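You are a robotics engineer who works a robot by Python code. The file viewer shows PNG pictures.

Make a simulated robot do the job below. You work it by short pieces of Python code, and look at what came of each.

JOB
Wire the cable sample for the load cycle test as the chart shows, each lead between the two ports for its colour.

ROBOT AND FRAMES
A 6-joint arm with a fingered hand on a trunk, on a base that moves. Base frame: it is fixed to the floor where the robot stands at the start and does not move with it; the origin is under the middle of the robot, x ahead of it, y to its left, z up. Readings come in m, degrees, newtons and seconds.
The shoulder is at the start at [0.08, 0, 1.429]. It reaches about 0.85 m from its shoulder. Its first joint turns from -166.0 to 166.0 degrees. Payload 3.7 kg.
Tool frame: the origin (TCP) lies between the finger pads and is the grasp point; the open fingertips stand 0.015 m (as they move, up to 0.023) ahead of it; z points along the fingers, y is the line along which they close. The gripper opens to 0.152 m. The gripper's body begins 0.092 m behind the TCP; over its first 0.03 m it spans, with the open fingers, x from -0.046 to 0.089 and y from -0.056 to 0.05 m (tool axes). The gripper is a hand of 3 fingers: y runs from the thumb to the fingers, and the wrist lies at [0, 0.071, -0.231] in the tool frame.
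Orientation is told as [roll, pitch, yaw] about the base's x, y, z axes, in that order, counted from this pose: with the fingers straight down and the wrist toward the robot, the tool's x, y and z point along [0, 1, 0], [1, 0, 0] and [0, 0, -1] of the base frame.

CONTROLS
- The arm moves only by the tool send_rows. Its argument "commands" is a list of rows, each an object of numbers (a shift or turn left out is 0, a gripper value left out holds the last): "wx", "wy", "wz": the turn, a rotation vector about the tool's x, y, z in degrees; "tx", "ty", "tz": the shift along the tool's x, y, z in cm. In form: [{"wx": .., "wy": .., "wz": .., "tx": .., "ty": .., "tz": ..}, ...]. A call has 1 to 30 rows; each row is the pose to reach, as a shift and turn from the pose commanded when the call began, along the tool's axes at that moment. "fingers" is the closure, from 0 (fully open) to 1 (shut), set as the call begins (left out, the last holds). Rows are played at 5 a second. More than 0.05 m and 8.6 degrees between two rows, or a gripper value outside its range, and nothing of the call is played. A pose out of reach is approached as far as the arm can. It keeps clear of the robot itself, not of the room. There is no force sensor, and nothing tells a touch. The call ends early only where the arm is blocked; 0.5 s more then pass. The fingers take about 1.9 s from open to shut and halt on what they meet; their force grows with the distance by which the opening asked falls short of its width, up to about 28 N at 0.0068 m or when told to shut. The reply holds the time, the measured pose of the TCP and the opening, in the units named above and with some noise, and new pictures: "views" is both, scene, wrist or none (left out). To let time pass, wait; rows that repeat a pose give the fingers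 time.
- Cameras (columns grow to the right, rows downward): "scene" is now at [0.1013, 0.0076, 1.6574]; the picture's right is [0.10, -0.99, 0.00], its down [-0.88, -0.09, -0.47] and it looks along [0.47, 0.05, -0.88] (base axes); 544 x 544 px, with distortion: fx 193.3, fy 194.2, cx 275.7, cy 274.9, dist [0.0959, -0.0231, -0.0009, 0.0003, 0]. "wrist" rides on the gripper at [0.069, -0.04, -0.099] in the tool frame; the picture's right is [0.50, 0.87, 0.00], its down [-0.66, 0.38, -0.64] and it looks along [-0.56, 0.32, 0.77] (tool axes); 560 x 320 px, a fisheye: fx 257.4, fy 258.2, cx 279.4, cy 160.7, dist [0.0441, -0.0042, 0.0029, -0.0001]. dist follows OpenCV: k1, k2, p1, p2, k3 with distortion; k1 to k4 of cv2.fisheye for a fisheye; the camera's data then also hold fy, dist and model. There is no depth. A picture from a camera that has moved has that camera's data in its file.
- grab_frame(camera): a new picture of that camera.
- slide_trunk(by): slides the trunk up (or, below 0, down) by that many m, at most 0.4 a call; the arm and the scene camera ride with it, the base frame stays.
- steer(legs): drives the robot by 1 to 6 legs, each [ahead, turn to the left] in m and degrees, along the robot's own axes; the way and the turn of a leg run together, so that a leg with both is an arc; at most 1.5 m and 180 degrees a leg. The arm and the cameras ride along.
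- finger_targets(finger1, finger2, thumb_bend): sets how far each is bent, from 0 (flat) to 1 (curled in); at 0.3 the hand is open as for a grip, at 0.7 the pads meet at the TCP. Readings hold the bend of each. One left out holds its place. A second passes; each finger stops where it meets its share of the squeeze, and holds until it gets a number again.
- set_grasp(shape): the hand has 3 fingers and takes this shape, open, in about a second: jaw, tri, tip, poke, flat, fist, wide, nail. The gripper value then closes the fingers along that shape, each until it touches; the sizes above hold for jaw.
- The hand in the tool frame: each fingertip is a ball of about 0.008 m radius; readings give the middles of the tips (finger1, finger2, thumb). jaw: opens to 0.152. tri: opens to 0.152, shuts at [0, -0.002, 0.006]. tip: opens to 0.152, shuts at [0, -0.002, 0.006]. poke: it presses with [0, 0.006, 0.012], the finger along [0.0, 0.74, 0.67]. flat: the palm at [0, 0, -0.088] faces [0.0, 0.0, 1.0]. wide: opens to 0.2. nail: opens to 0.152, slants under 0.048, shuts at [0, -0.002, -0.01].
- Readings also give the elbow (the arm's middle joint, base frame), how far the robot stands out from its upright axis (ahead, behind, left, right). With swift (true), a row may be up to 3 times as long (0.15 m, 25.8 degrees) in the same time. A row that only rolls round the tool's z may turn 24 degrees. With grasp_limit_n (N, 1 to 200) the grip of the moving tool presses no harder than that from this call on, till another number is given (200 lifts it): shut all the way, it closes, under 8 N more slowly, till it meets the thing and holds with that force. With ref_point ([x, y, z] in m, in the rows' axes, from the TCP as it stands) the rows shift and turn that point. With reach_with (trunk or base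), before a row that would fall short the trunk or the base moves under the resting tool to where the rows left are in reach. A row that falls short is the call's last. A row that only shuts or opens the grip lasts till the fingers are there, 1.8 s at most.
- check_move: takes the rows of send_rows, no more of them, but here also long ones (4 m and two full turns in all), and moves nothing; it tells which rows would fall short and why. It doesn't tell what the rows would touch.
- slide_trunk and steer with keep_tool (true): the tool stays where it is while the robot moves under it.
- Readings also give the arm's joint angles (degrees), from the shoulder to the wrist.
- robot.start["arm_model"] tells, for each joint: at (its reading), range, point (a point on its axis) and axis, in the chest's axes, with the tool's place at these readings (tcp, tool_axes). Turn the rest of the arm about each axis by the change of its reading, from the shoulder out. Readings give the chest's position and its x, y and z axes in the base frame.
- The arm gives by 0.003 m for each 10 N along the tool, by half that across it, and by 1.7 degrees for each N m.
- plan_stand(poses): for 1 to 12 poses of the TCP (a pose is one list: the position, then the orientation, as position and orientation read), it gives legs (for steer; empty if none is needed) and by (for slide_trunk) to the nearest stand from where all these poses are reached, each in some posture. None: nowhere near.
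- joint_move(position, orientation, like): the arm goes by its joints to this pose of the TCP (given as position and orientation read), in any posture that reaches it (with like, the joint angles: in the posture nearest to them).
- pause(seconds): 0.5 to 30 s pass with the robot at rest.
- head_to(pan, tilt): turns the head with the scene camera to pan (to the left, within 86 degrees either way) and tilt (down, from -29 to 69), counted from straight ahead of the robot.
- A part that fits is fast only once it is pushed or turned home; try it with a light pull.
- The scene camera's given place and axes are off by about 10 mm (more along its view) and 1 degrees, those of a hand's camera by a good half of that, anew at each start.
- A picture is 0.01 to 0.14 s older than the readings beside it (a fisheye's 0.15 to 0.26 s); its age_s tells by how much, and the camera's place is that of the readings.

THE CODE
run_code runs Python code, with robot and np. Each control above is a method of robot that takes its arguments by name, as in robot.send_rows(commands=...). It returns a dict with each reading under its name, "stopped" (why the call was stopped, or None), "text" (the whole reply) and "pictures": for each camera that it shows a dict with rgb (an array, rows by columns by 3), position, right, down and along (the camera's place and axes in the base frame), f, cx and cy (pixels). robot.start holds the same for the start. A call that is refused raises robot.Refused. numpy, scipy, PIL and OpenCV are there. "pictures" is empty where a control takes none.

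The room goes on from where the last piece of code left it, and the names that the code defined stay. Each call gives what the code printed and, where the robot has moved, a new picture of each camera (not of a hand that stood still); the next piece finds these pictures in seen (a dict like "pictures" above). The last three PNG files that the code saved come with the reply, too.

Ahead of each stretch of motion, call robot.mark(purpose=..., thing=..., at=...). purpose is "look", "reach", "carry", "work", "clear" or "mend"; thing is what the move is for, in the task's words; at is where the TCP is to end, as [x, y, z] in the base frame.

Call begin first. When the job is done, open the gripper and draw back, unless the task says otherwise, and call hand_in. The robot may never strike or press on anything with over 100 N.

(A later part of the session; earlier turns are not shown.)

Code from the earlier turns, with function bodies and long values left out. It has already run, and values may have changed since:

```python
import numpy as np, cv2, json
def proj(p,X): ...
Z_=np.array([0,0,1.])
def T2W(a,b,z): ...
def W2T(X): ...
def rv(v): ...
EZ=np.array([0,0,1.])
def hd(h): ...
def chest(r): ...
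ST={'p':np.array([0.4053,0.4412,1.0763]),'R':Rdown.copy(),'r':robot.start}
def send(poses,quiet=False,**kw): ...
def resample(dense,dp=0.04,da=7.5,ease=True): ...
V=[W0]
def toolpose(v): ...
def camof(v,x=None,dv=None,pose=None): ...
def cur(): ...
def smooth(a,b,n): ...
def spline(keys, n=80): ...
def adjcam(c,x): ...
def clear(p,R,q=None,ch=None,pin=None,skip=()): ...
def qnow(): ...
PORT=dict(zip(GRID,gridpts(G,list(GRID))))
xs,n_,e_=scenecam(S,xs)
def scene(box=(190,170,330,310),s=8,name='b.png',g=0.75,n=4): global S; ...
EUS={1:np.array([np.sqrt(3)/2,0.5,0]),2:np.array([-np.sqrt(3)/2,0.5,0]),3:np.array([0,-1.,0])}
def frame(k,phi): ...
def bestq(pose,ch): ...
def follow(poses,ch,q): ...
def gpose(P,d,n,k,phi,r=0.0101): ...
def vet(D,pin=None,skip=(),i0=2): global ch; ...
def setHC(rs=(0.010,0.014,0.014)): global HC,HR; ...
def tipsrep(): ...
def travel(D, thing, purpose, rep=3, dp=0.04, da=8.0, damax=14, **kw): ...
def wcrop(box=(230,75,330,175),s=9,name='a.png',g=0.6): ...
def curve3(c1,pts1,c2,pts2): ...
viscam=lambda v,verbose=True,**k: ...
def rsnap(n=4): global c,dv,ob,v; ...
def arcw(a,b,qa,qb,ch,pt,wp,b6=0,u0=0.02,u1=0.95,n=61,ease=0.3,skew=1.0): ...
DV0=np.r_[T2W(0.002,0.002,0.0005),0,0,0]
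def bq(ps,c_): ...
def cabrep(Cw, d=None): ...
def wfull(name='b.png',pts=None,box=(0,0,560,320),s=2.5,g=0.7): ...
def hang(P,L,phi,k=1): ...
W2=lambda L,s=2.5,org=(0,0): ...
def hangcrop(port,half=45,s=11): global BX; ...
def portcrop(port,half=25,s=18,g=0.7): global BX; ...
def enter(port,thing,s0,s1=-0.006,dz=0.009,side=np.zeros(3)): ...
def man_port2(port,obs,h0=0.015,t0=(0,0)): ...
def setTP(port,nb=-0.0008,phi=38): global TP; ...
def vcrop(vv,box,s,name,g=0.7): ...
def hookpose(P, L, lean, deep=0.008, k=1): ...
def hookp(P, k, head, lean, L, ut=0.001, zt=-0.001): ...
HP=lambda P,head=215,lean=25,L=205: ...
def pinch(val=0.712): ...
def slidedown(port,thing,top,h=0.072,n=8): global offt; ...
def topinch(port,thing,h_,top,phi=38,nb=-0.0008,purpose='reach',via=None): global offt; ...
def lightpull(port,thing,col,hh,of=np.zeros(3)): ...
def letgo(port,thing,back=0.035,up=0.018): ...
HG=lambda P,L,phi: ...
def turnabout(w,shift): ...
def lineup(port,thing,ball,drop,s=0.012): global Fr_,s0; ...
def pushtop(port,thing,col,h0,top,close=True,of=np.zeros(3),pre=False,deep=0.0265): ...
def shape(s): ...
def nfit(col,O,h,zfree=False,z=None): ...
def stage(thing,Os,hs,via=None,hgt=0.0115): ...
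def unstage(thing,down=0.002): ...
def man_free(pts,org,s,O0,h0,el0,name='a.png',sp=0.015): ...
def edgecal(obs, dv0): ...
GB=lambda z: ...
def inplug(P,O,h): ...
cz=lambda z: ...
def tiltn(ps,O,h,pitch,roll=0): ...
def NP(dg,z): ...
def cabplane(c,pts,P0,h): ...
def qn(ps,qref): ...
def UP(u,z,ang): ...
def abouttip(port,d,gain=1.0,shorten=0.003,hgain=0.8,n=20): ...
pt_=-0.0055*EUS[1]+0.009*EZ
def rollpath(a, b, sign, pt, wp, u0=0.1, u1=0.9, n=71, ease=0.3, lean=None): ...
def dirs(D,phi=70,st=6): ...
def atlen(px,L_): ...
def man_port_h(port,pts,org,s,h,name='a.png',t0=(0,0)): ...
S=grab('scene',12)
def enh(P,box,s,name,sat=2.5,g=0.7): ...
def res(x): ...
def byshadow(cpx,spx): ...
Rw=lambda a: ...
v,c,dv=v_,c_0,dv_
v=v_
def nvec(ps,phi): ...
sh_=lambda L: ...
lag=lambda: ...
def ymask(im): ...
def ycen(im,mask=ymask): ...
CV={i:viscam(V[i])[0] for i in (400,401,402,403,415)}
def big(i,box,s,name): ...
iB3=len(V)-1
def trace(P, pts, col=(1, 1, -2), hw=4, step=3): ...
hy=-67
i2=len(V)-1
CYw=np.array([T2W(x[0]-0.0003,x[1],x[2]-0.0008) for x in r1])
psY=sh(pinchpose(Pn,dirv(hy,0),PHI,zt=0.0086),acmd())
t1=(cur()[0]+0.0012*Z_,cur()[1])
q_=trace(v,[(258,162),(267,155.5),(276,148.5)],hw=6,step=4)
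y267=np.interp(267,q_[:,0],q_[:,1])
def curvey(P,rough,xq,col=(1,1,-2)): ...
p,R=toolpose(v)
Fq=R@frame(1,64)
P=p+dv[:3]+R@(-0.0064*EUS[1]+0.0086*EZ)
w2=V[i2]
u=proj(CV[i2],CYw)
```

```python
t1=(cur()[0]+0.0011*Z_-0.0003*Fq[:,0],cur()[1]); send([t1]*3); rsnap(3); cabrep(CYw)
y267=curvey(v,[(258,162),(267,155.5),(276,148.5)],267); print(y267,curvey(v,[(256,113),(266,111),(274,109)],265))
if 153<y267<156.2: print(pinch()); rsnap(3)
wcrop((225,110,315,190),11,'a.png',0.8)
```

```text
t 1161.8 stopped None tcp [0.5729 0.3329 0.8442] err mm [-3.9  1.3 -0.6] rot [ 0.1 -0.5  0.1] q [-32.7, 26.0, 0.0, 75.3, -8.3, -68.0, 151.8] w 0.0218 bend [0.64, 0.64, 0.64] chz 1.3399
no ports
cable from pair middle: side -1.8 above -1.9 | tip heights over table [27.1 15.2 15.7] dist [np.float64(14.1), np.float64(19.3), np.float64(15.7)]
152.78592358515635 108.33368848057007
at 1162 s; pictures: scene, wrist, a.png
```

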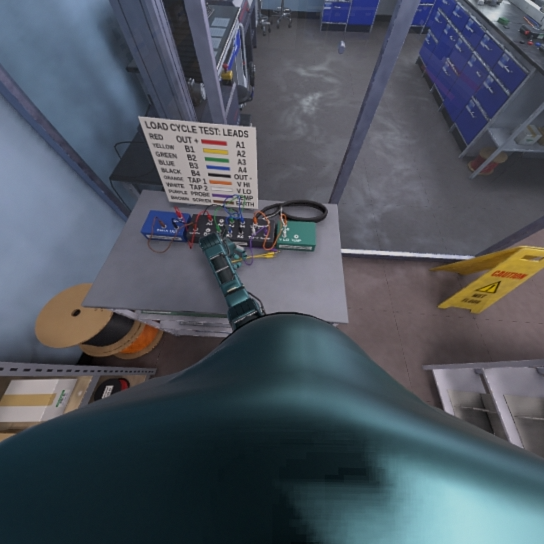

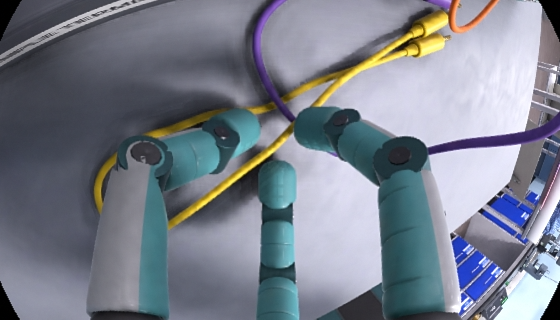

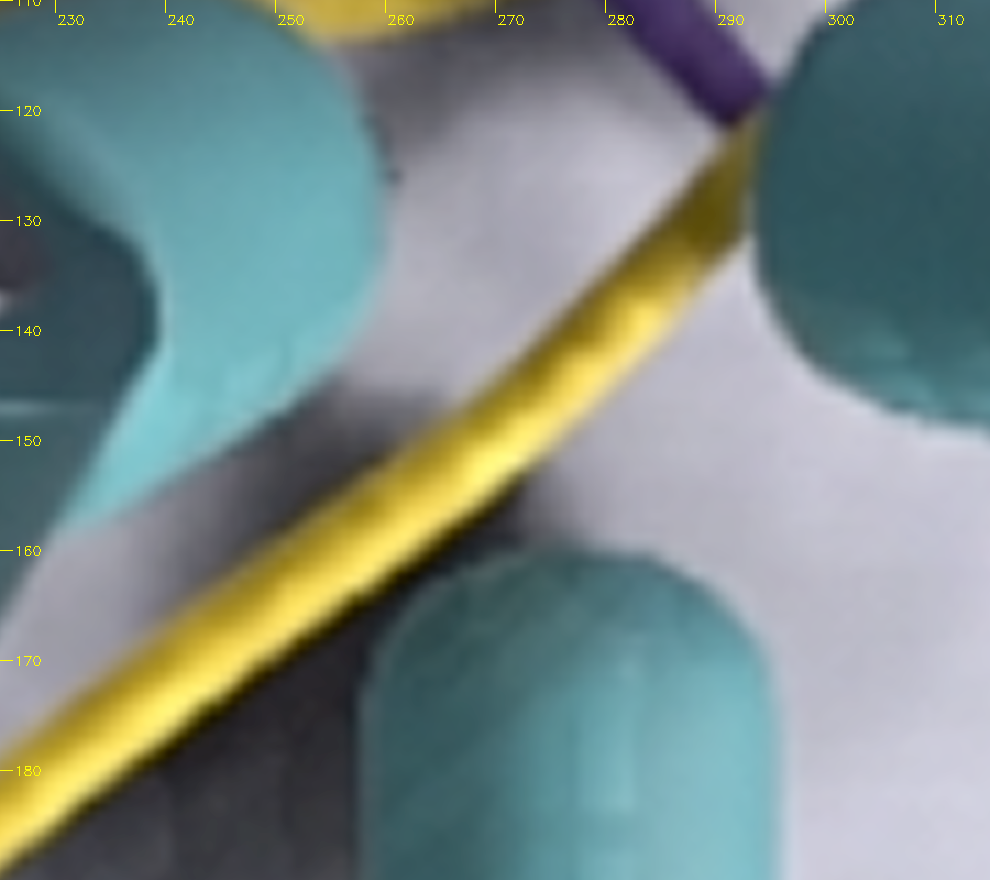

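```python
print(pinch()); rsnap(3); wcrop((225,110,315,190),11,'a.png',0.7)
```

```text
t 1162.7 stopped None tcp [0.573  0.3331 0.8442] err mm [-3.8  1.4 -0.6] rot [ 0.1 -0.5  0.1] q [-32.8, 26.1, 0.0, 75.3, -8.3, -68.0, 151.8] w 0.0094 bend [0.64, 0.68, 0.7] chz 1.3399
tips r,z [(0.0185, 0.0065), (0.0093, 0.0067), (0.008, 0.0056)]
tips [[15.7, 9.7, 6.5], [-8.0, 4.8, 6.7], [-0.2, -8.0, 5.6]] gap 15.0
0.015029637387508721
no ports
at 1163 s; pictures: scene, wrist, a.png
```

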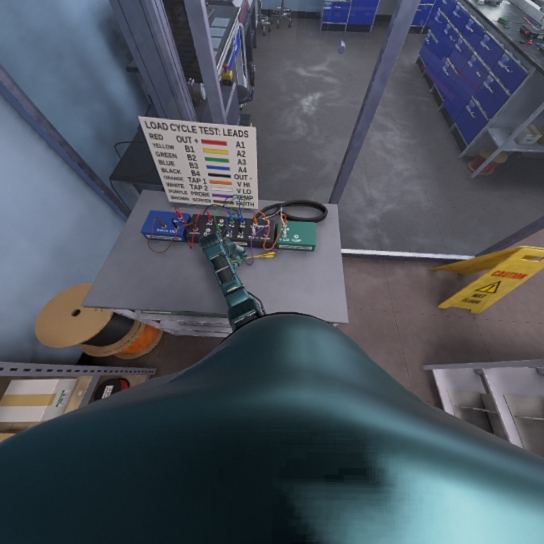

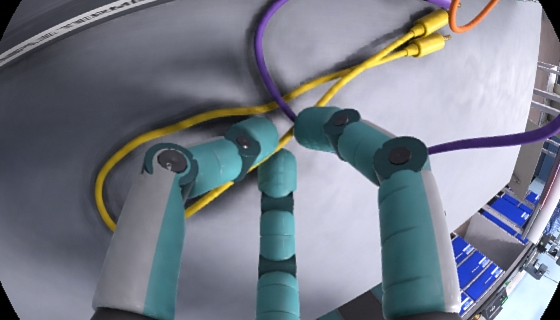

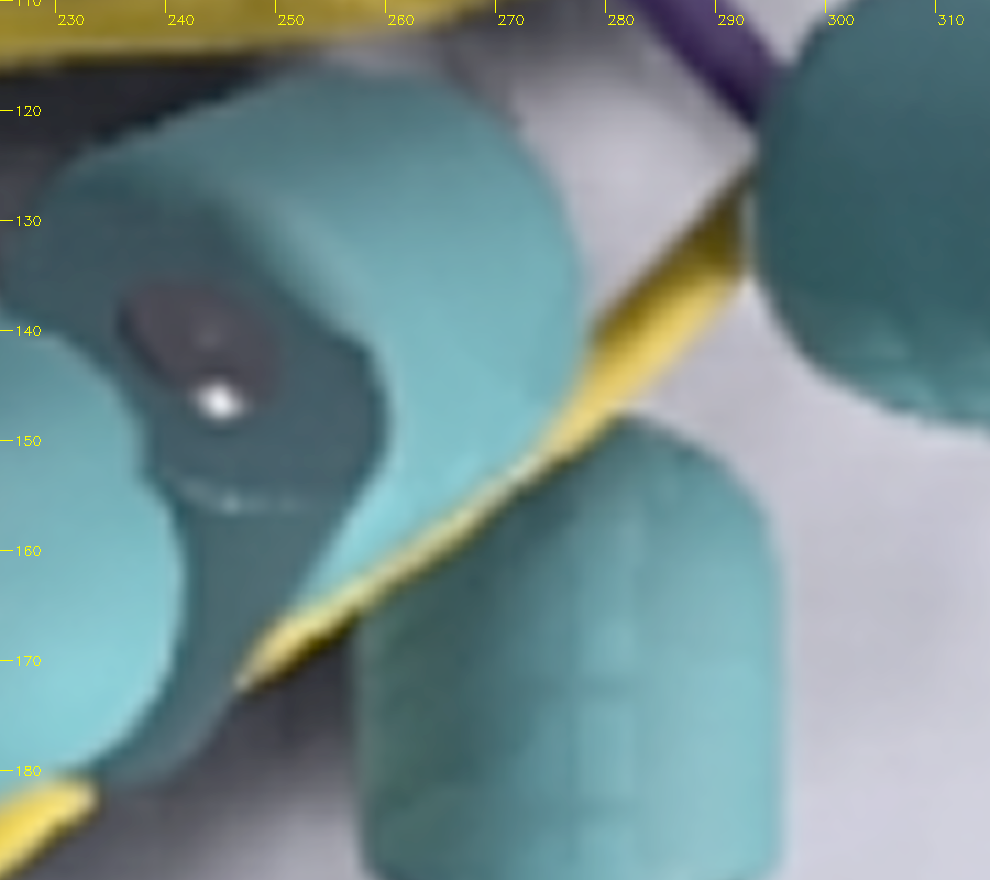

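```python
t1=(cur()[0]-0.0020*Z_,cur()[1]); robot.mark(purpose='mend',thing='yellow lead',at=t1[0].tolist()); send([cur()]+[t1]*3,fingers=0.865); rsnap(3); cabrep(CYw)
y267=curvey(v,[(258,162),(267,155.5),(276,148.5)],267); print(y267,curvey(v,[(256,113),(266,111),(274,109)],265))
if 153.8<y267<157: print(pinch()); rsnap(3)
wcrop((225,110,315,190),11,'a.png',0.7)
```

```text
t 1163.6 stopped None tcp [0.5722 0.3328 0.8408] err mm [-4.6  1.1 -2. ] rot [ 0.  -0.4  0.1] q [-32.8, 26.1, 0.0, 74.8, -8.4, -67.5, 151.9] w 0.0219 bend [0.64, 0.64, 0.64] chz 1.3399
no ports
cable from pair middle: side -0.7 above -0.6 | tip heights over table [25.7 13.6 14.7] dist [np.float64(11.9), np.float64(17.7), np.float64(16.2)]
155.44128599085857 109.6739042225334
t 1164.5 stopped None tcp [0.5722 0.3328 0.8408] err mm [-4.6  1.1 -2. ] rot [ 0.1 -0.5  0.1] q [-32.8, 26.1, 0.0, 74.8, -8.4, -67.5, 151.9] w 0.0094 bend [0.64, 0.68, 0.69] chz 1.3399
tips r,z [(0.018, 0.0065), (0.0115, 0.0064), (0.0087, 0.0063)]
tips [[15.8, 8.6, 6.5], [-10.2, 5.4, 6.4], [0.1, -8.7, 6.3]] gap 17.5
0.017461672313956643
no ports
at 1165 s; pictures: scene, wrist, a.png
```

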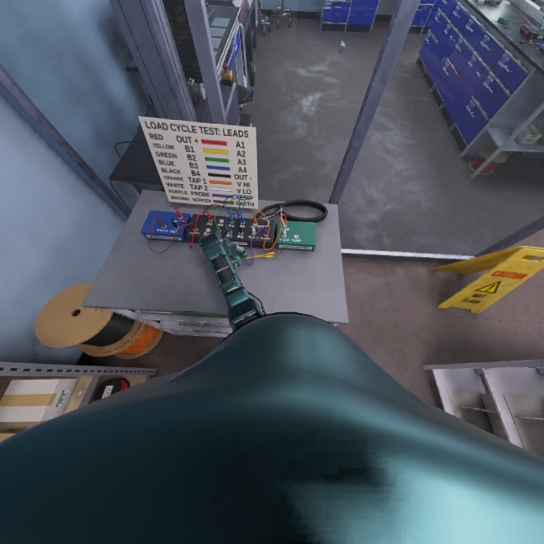

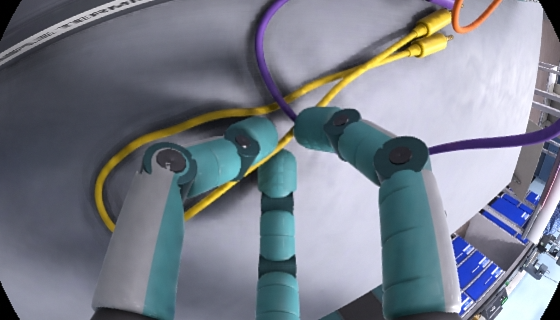

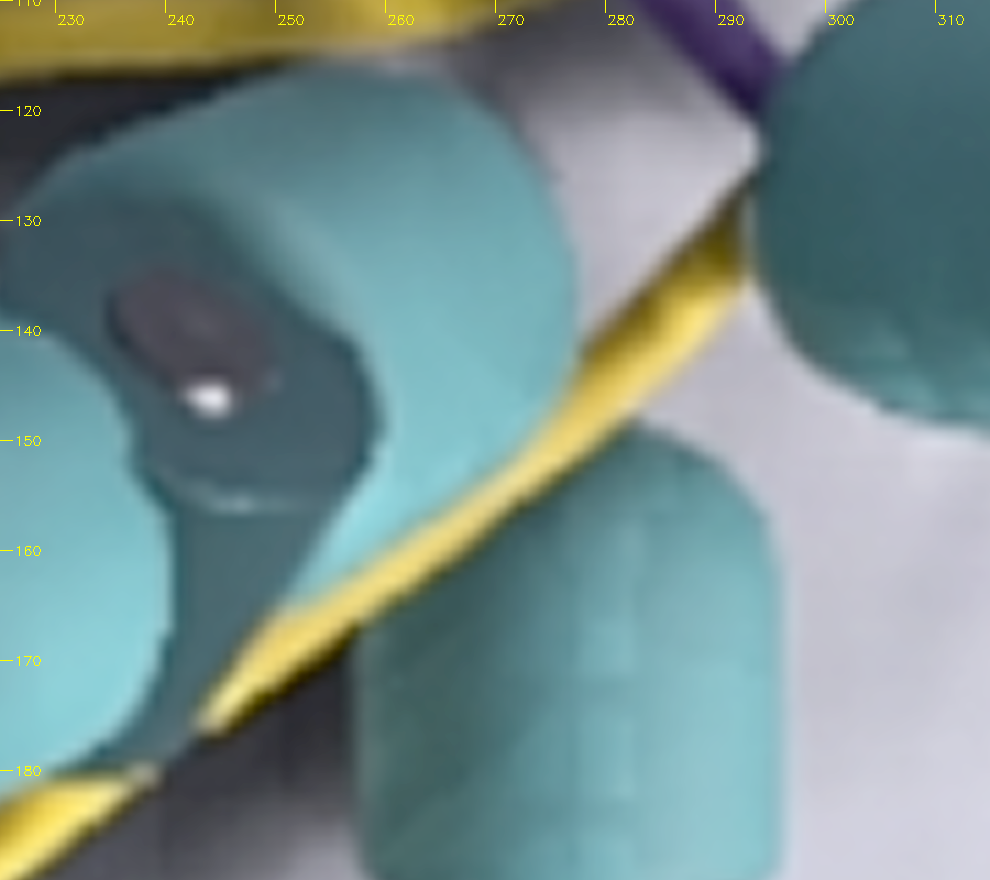

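```python
scene((170,180,260,255),13,'b.png',0.75,12); Sc=adjcam(S,xs); enh(S,(185,185,255,240),17,'b.png',sat=2.0)
print({k:proj(Sc,PORT[k])[0].round(1).tolist() for k in ('A2','B1','B2','A3','B3','A1','SCREEN')})
big(iB3,(70,10,390,250),4.3,'a.png'); big(405,(120,0,440,240),4.3,'c.png')
```

```text
{'A2': [221.1, 220.3], 'B1': [207.6, 229.5], 'B2': [218.7, 230.4], 'A3': [231.8, 221.1], 'B3': [229.6, 231.2], 'A1': [210.4, 219.4], 'SCREEN': [195.4, 228.5]}
at 1165 s; pictures: b.png, a.png, c.png
```

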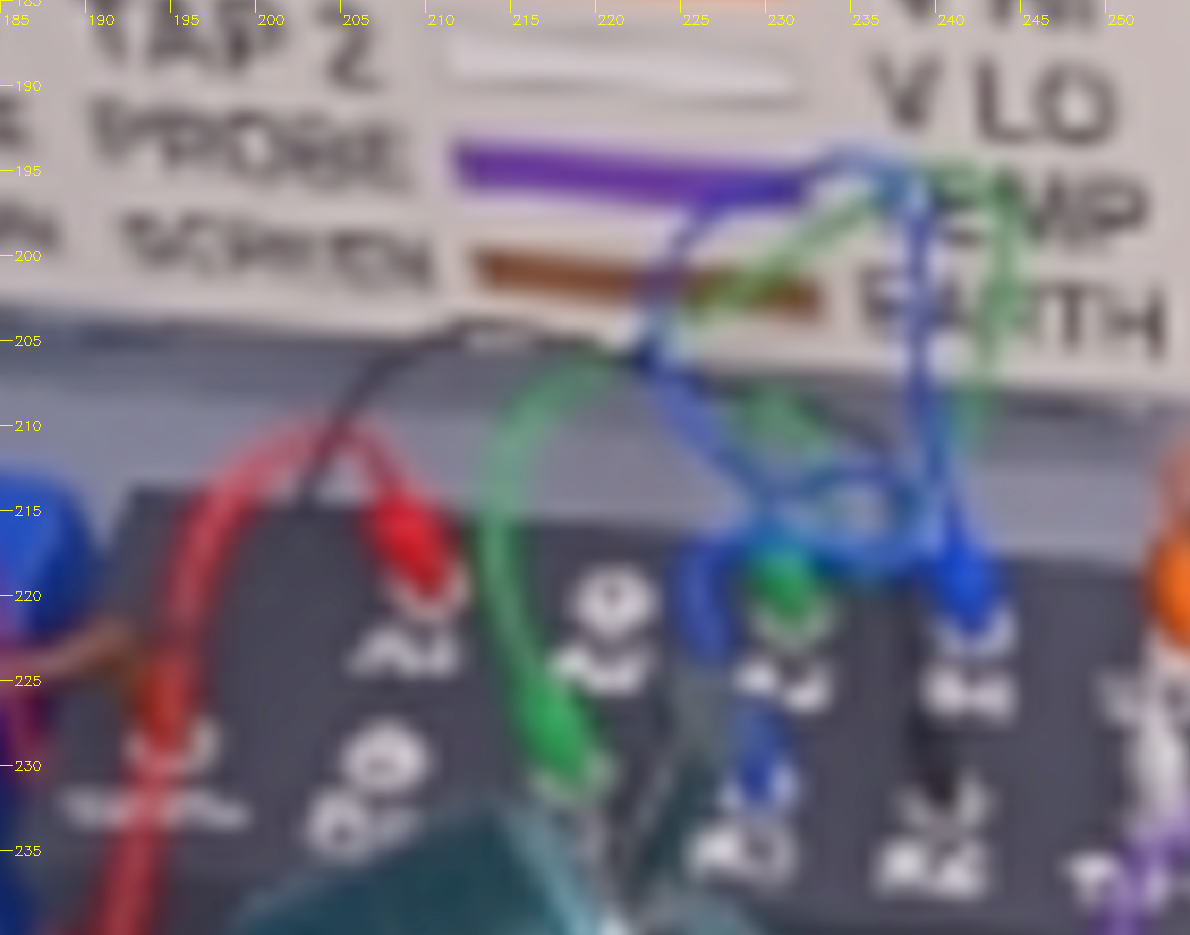

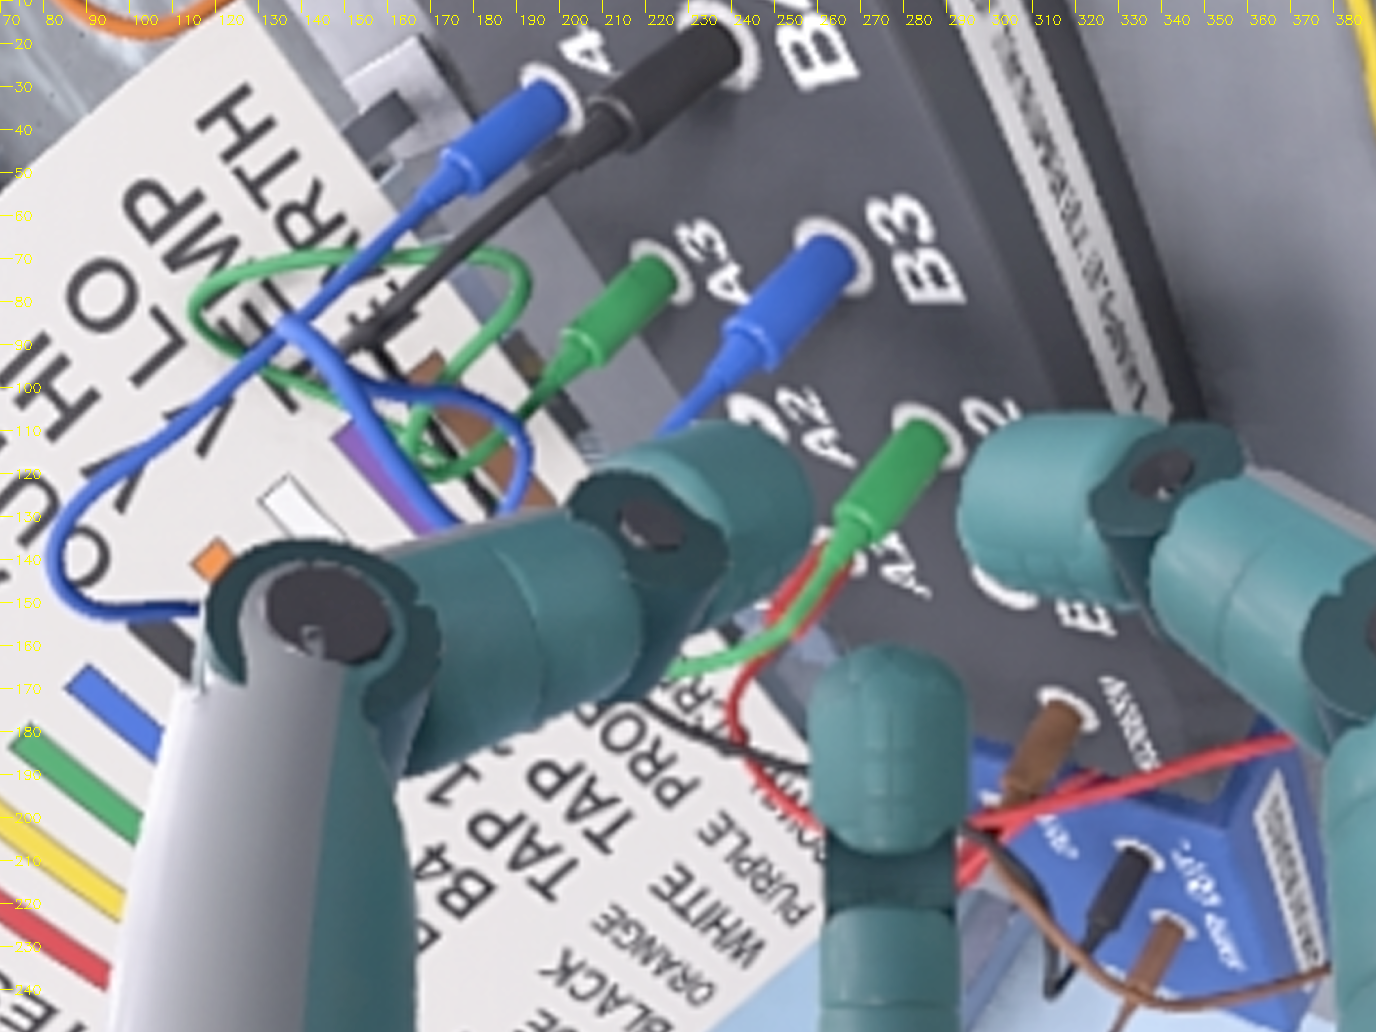

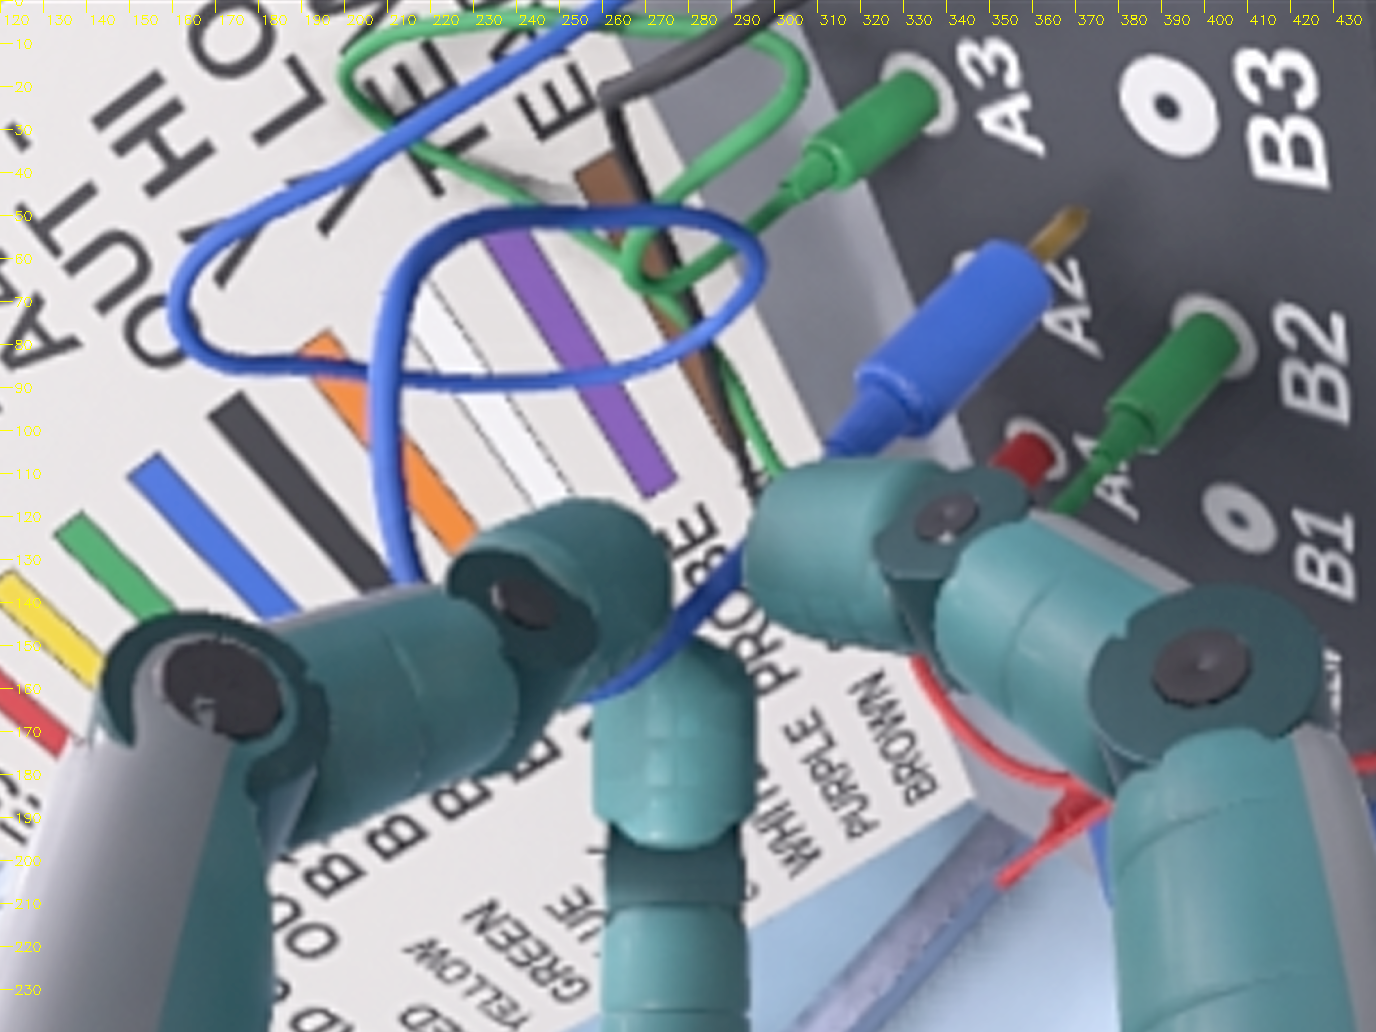

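```python
E=lambda L:W2(L,17,(185,185))
gS=E([(525,690),(505,620),(495,540),(498,470),(520,410),(560,378),(600,360),(660,325),(720,300),(800,250),(870,200),(950,170)])
kS=E([(300,495),(330,440),(370,385),(420,345),(480,322),(560,335),(630,355),(700,385),(780,405),(850,425),(900,470),(915,560)])
bS=E([(770,490),(700,420),(660,360),(660,290),(690,220),(760,190),(850,155),(905,180),(922,260),(925,380),(945,480)])
for i in (405,416,422): CV[i]=viscam(V[i])[0]
print('green');print(curve3(CV[iB3],W2([(850,530),(810,600),(770,645),(680,675)],4.3,(70,10)),Sc,gS[:5]).round(3))
print(curve3(CV[405],W2([(780,470),(715,350),(640,280),(520,205),(420,145)],4.3,(120,0)),Sc,gS[2:]).round(3))
print('black');print(curve3(CV[405],W2([(605,100),(650,200),(690,300),(720,390),(750,490)],4.3,(120,0)),Sc,kS).round(3))
print(curve3(CV[iB3],W2([(350,345),(400,385),(480,490),(660,712),(740,745),(800,765)],4.3,(70,10)),Sc,kS).round(3))
print('blue');print(curve3(CV[iB3],W2([(190,612),(100,608),(55,570),(70,510),(130,460),(220,390),(330,290)],4.3,(70,10)),Sc,bS[2:]).round(3))
print(curve3(CV[iB3],W2([(510,505),(522,450),(480,405),(400,392)],4.3,(70,10)),Sc,E([(830,470),(770,490),(700,420),(660,360)])).round(3))
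big(422,(20,70,340,300),4.3,'a.png'); big(416,(20,70,340,300),4.3,'b.png')
```

```text
rings {'B1': 36, 'B2': 25, 'B3': 36, 'A1': 23, 'A3': 26} dv [-1.7  0.7 -1. ] [ 0.24 -0.01  0.28] med 0.1 actual-cmd [-5.8 -0.3 -1.3]
rings {'SCREEN': 27, 'B1': 36, 'B3': 29, 'B4': 16, 'A1': 20, 'A2': 16, 'A3': 27, 'A4': 26, 'OUT-': 11, 'EARTH': 18, 'OUT+': 24} dv [-0.9 -0.9  0.9] [ 0.23 -0.1   0.2 ] med 0.14 actual-cmd [-4.1  0.5  0.9]
rings {'SCREEN': 26, 'B1': 36, 'B2': 13, 'B3': 17, 'B4': 27, 'A3': 26, 'A4': 26, 'OUT-': 8, 'EARTH': 11, 'OUT+': 17} dv [-0.6 -1.5  1. ] [ 0.29 -0.15  0.19] med 0.15 actual-cmd [-3.9  0.6  0.3]
green
[[0.719 0.455 0.891 0.005]
 [0.706 0.447 0.918 0.012]
 [0.703 0.443 0.934 0.058]
 [0.725 0.446 0.946 0.076]]
[[0.77  0.447 0.937 0.091]
 [0.809 0.435 0.918 0.037]
 [0.825 0.415 0.919 0.017]
 [0.843 0.387 0.929 0.024]
 [0.854 0.362 0.939 0.063]]
black
[[0.746 0.349 0.947 0.003]
 [0.774 0.379 0.933 0.054]
 [0.78  0.405 0.932 0.052]
 [0.795 0.436 0.929 0.025]
 [0.793 0.463 0.935 0.041]]
[[0.739 0.346 0.951 0.002]
 [0.764 0.366 0.941 0.097]
 [0.774 0.401 0.939 0.033]
 [0.769 0.482 0.942 0.046]
 [0.748 0.495 0.938 0.084]
 [0.731 0.5   0.935 0.127]]
blue
[[0.775 0.37  1.006 0.16 ]
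 [0.772 0.353 1.018 0.072]
 [0.766 0.34  1.018 0.096]
 [0.712 0.326 1.009 0.03 ]
 [0.72  0.329 0.997 0.019]
 [0.74  0.335 0.975 0.028]
 [0.743 0.336 0.946 0.024]]
[[0.768 0.407 0.937 0.01 ]
 [0.763 0.397 0.928 0.005]
 [0.751 0.378 0.934 0.101]
 [0.742 0.36  0.948 1.02 ]]
at 1165 s; pictures: a.png, b.png
```

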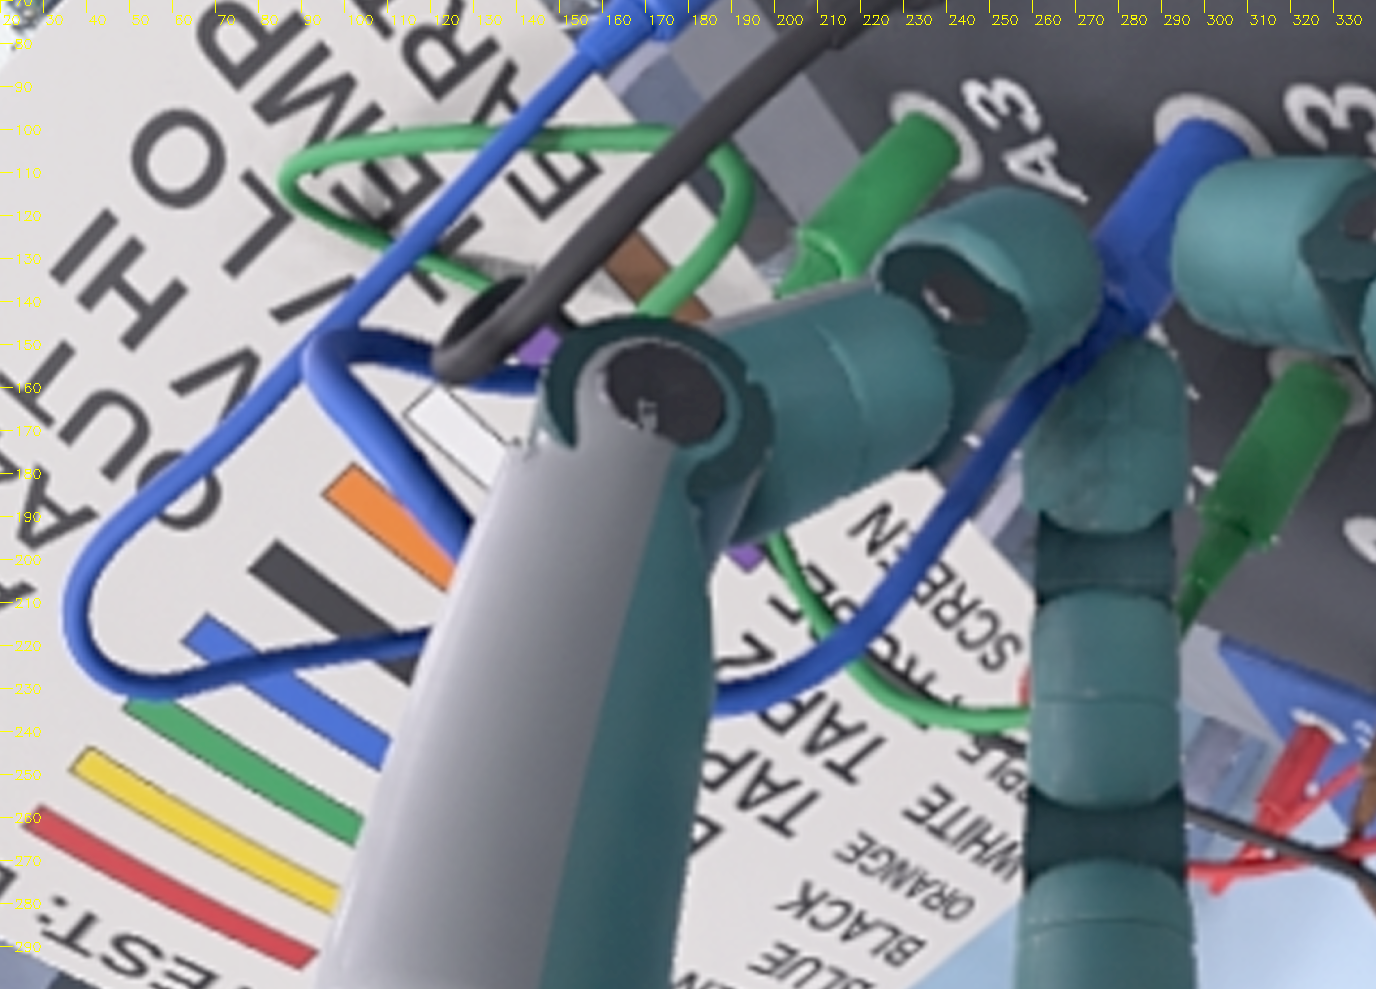

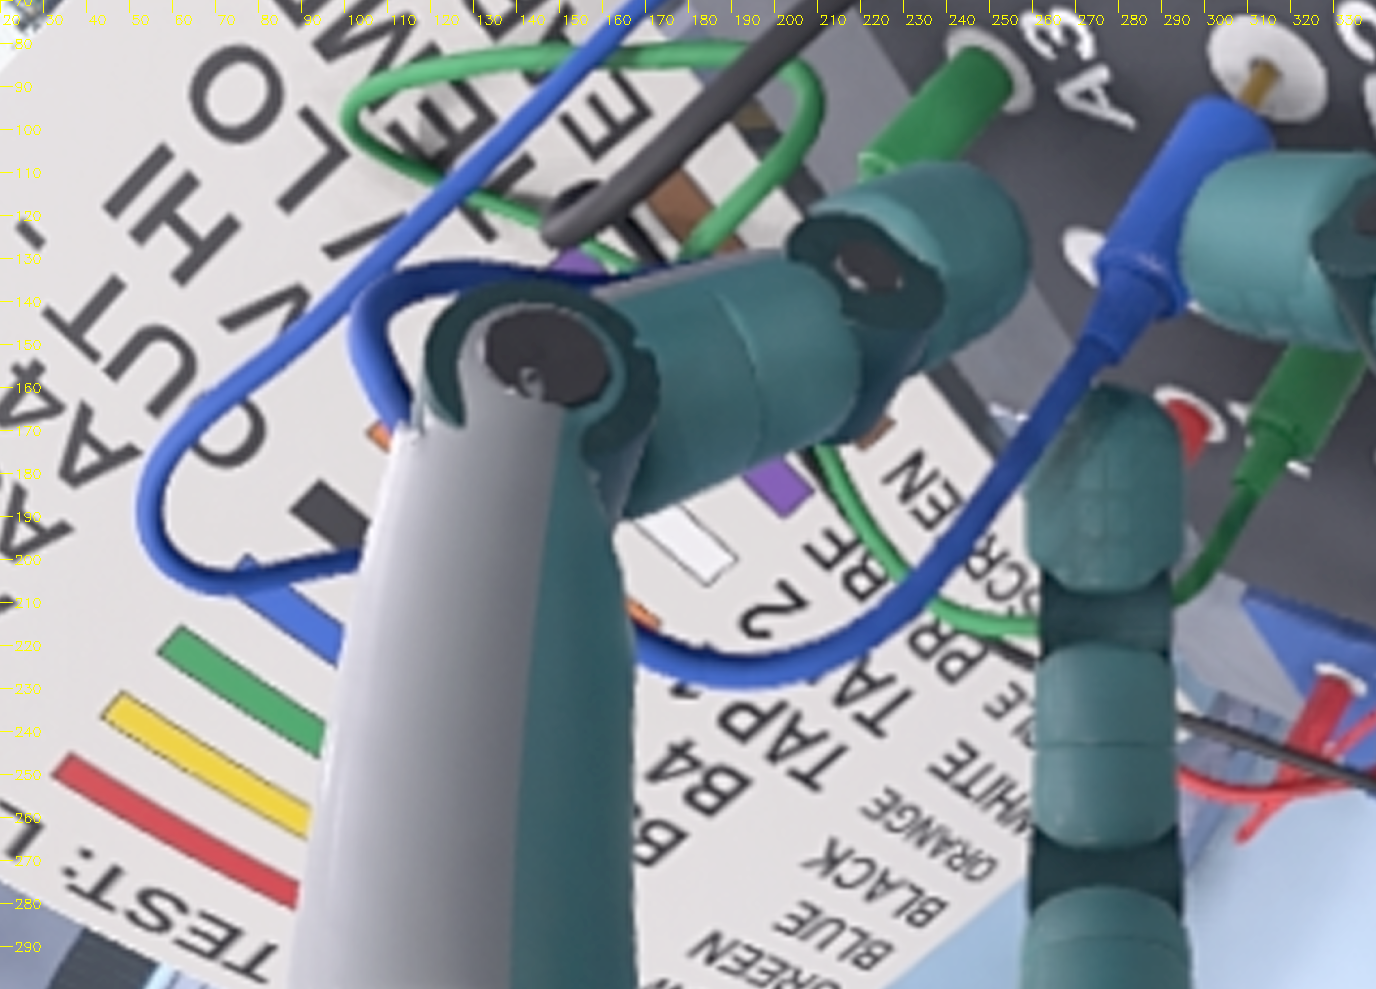

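```python
ch=chest(ST['r']); LY=0.170
for dz in (0.04,0,-0.03,-0.06,-0.09):
    c2=(ch[0]+dz*Z_,ch[1]); out=[]
    for L_ in (195,205,215):
        hp=hang(PORT['A2']+(LY+0.016+0.012)*Z_,L_,54); pr=gpose(PORT['A2']+0.027*Z_,-Z_,hd(L_),1,38,0.0105); h2=hang(T2W(0.52,0.52,1.10),L_,54); h3=hang(T2W(0.62,0.415,1.085),L_,54)
        out.append((L_,bq(h2,c2),bq(h3,c2),bq(hp,c2),bq(pr,c2)))
    print(round(c2[0][2],3)); [print('   ',o) for o in out]
setHC((0.018,0.010,0.010))
for L_ in (190,195,200,205,210,215):
    pr=gpose(PORT['A2']+0.035*Z_,-Z_,hd(L_),1,38,0.0105); print(L_,clear(*pr), 'cam',W2T(pr[0]+pr[1]@np.array([0.069,-0.04,-0.099])).round(3))
```

```text
1.38
    (195, (24, [94, -91, -78]), (39, [100, -76, -84]), (55, [59, -60, -66]), None)
    (205, (33, [103, -82, -85]), (41, [106, -67, -92]), (65, [67, -50, -78]), None)
    (215, (37, [110, -73, -92]), (37, [110, -58, -102]), (70, [72, -41, -92]), None)
1.34
    (195, (22, [98, -93, -85]), (36, [104, -79, -91]), (52, [65, -63, -74]), None)
    (205, (30, [107, -85, -92]), (36, [111, -71, -99]), (61, [73, -54, -86]), (25, [27, -44, -62]))
    (215, (33, [114, -77, -99]), (33, [114, -64, -108]), (69, [77, -46, -99]), (36, [38, -35, -80]))
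1.31
    (195, (21, [100, -94, -90]), (34, [107, -81, -96]), (50, [69, -65, -79]), (18, [20, -55, -55]))
    (205, (28, [109, -87, -97]), (34, [113, -75, -103]), (58, [76, -57, -90]), (39, [41, -49, -75]))
    (215, (31, [116, -80, -104]), (30, [117, -69, -112]), (65, [80, -50, -103]), (46, [48, -40, -91]))
1.28
    (195, (20, [102, -95, -95]), (31, [109, -84, -100]), (48, [71, -67, -84]), (35, [37, -60, -68]))
    (205, (26, [111, -89, -101]), (32, [115, -78, -108]), (55, [78, -60, -95]), (47, [49, -53, -83]))
    (215, (29, [118, -84, -108]), (28, [119, -74, -116]), (61, [82, -54, -107]), (53, [55, -45, -98]))
1.25
    (195, (19, [103, -96, -99]), (29, [110, -86, -105]), (46, [73, -69, -88]), (43, [45, -64, -76]))
    (205, (25, [112, -90, -106]), (31, [116, -81, -112]), (52, [80, -63, -98]), (53, [55, -57, -89]))
    (215, (28, [119, -86, -113]), (27, [120, -78, -119]), (58, [84, -57, -109]), (59, [61, -49, -103]))
190 {'table': (63, 0), 'box': (10, 0), 'chart': (57, 14), 'plugs': (-7, 3)} cam [0.667 0.352 0.966]
195 {'table': (63, 0), 'box': (10, 0), 'chart': (55, 14), 'plugs': (-2, 3)} cam [0.675 0.345 0.966]
200 {'table': (63, 0), 'box': (10, 0), 'chart': (52, 14), 'plugs': (3, 3)} cam [0.683 0.338 0.966]
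205 {'table': (63, 0), 'box': (10, 0), 'chart': (50, 14), 'plugs': (3, 4)} cam [0.692 0.332 0.966]
210 {'table': (63, 0), 'box': (10, 0), 'chart': (48, 14), 'plugs': (-3, 4)} cam [0.702 0.327 0.966]
215 {'table': (63, 0), 'box': (10, 0), 'chart': (46, 14), 'plugs': (-10, 4)} cam [0.712 0.322 0.966]
at 1165 s; pictures: none, as the robot has not moved
```

```python
p0,R0_=cur(); P0=p0+R0_@pt_; print(W2T(P0),pt_)
ax=np.cross(Z_,hd(hy))
def at(Pt,R): return (T2W(*Pt)-R@pt_,R)
keys=[cur(),at((0.567,0.357,0.850),R0_),at((0.548,0.41,0.882),rv(np.radians(8)*ax)@R0_),at((0.530,0.465,0.945),rv(np.radians(18)*ax)@R0_)]
D=spline(keys); setHC((0.018,0.010,0.010)); vet(D); dirs(D,64,20)
robot.mark(purpose='carry',thing='yellow lead out of the purple loop',at=D[-1][0].tolist()); send(resample(D,dp=0.011,da=5)+[D[-1]]*2); tipsrep(); rsnap(3); wfull('a.png')
```

```text
[0.5764 0.3326 0.8323] [-0.0048 -0.0027  0.009 ]
q end [-40.  36.   0.  84.   3. -84. 165.] margin 7.4 min|q6| 68.0 {'table': (5, 6, 2), 'box': (40, 16, 2), 'chart': (164, 19, 2), 'plugs': (50, 19, 2)}
0 [0.576 0.333 0.832] dir -67 0
20 [0.566 0.36  0.852] dir -67 0
40 [0.552 0.398 0.873] dir -67 -6
60 [0.54  0.434 0.904] dir -67 -12
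t 1168.6 stopped None tcp [0.5265 0.4614 0.9539] err mm [-5.1  0.3 -0.8] rot [0.4 0.  0.3] q [-40.2, 35.3, 0.0, 85.9, 2.9, -84.4, 164.6] w 0.0094 bend [0.64, 0.68, 0.69] chz 1.3399
tips [[15.8, 8.6, 6.5], [-10.2, 5.4, 6.4], [0.1, -8.7, 6.3]] gap 17.5
no ports
at 1169 s; pictures: scene, wrist, a.png
```

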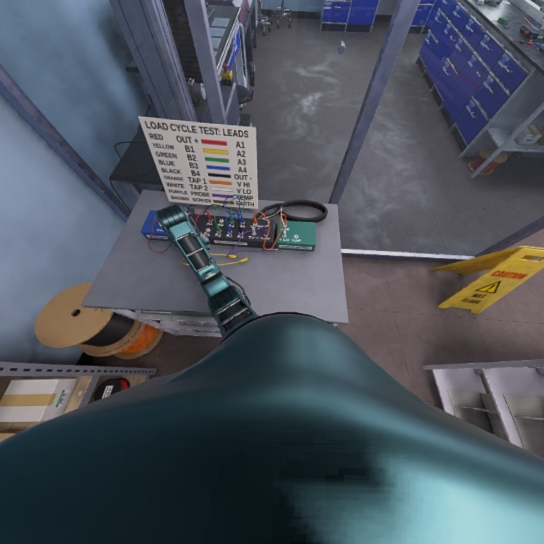

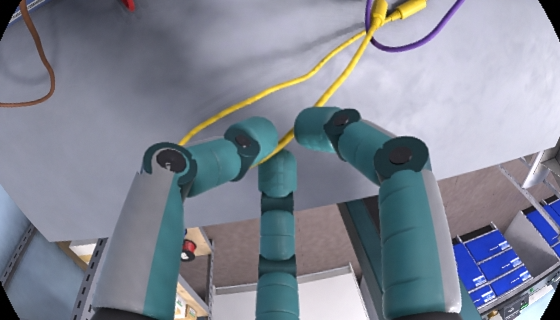

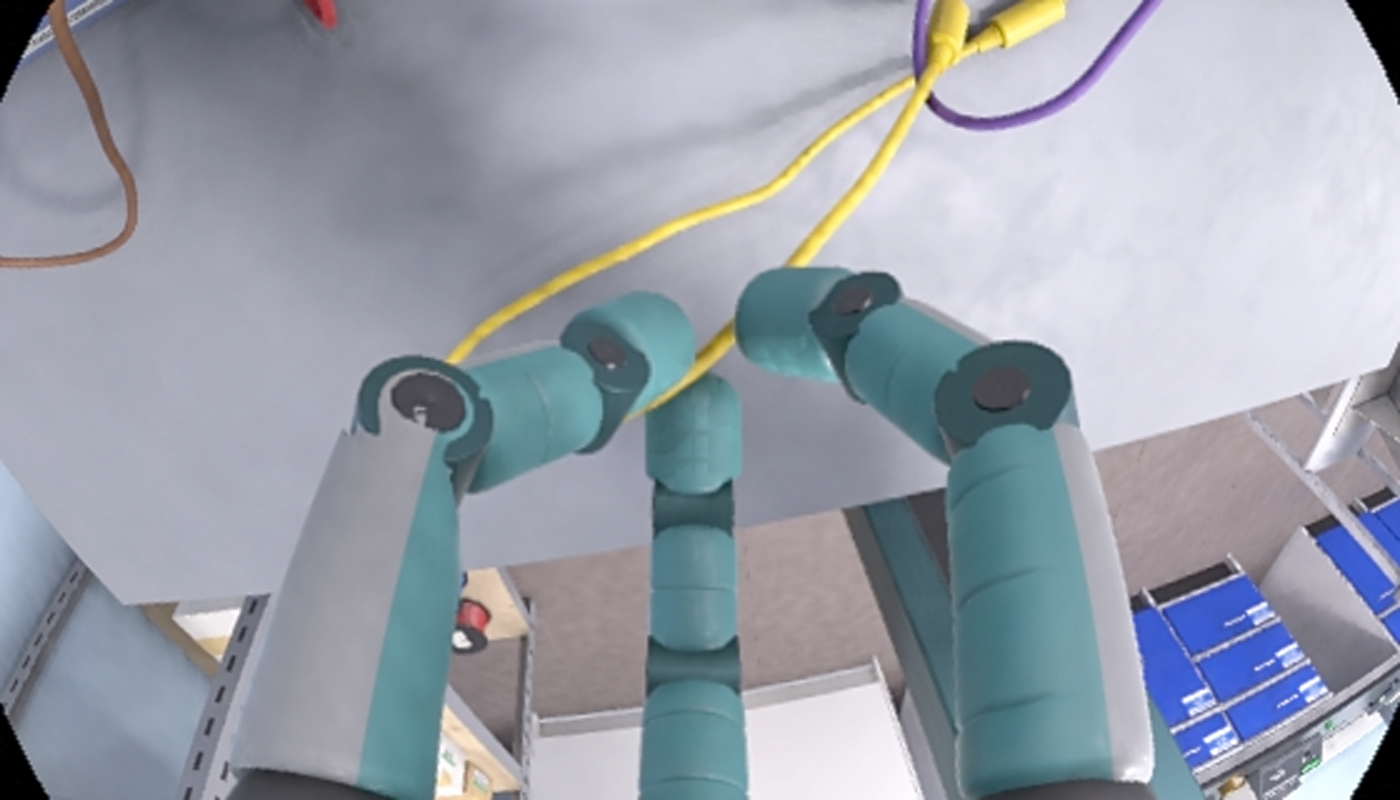

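```python
LL=202; ch=chest(ST['r']); b_=hang(T2W(0.52,0.535,1.10),LL,54); qa=qnow(); qb=bestq(b_,ch)[0]; print(qa.round(),qb.round())
D=arcw(cur(),b_,qa,qb,ch,pt_,[(0.517,0.51,1.00),(0.513,0.535,1.055)],b6=-16,u0=0.08,u1=0.98); vet(D); dirs(D,64,5)
Q=follow(D,ch,qa); print(Q[::6].round())
```

```text
[-40.  35.   0.  86.   3. -84. 165.] [-64.  30.   0. 101. -73. -87. -88.]
q end [-64.  30.   0. 101. -73. -87. -88.] margin 6.5 min|q6| 84.0 {'table': (120, 6, 2), 'box': (126, 14, 2), 'chart': (195, 19, 2), 'plugs': (148, 2, 2)}
0 [0.53  0.465 0.945] dir -67 -18
5 [0.527 0.475 0.956] dir -66 -17
10 [0.524 0.485 0.967] dir -53 -2
15 [0.522 0.494 0.979] dir -35 14
20 [0.519 0.503 0.991] dir -12 26
25 [0.516 0.512 1.003] dir 17 29
30 [0.514 0.52  1.016] dir 45 22
35 [0.513 0.527 1.03 ] dir 67 6
40 [0.512 0.532 1.044] dir 83 -13
45 [0.513 0.536 1.059] dir 96 -35
50 [0.516 0.537 1.074] dir 109 -56
55 [0.52  0.537 1.088] dir 136 -75
60 [0.524 0.537 1.103] dir -158 -80
[[ -40.   36.    0.   84.    3.  -84.  165.]
 [ -43.   38.    0.   84.   -0.  -86.  163.]
 [ -51.   41.    0.   79.  -10.  -88.  145.]
 [ -59.   41.    0.   75.  -19.  -91.  123.]
 [ -64.   38.    0.   75.  -28.  -94.   98.]
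 [ -67.   32.    0.   81.  -37.  -99.   67.]
 [ -67.   26.    0.   90.  -45. -101.   32.]
 [ -66.   23.    0.   98.  -54. -100.   -5.]
 [ -64.   24.    0.  103.  -62.  -96.  -40.]
 [ -64.   27.    0.  103.  -68.  -91.  -69.]
 [ -64.   30.    0.  101.  -73.  -87.  -88.]]
at 1169 s; pictures: none, as the robot has not moved
```

```python
print(travel(D,'yellow lead to A2','carry',rep=4)); tipsrep(); rsnap(3); wfull('a.png'); scene((160,200,290,300),9,'b.png')
```

```text
t 1178.0 stopped None tcp [0.5092 0.5333 1.1027] err mm [-5.5  0.4 -1.4] rot [ 0.1 -0.2  0.2] q [-64.8, 29.8, 0.0, 102.1, -72.9, -87.5, -88.0] w 0.0095 bend [0.64, 0.69, 0.69] chz 1.3399
True
tips [[15.8, 8.6, 6.5], [-8.8, 5.4, 7.2], [0.1, -8.7, 6.3]] gap 16.7
rings {'OUT-': 15} dv [-1.6  0.6 -1.2] [0.03 0.05 0.02] med 0.11 actual-cmd [-7.4 -0.3 -0.8]
at 1178 s; pictures: scene, wrist, a.png, b.png
```

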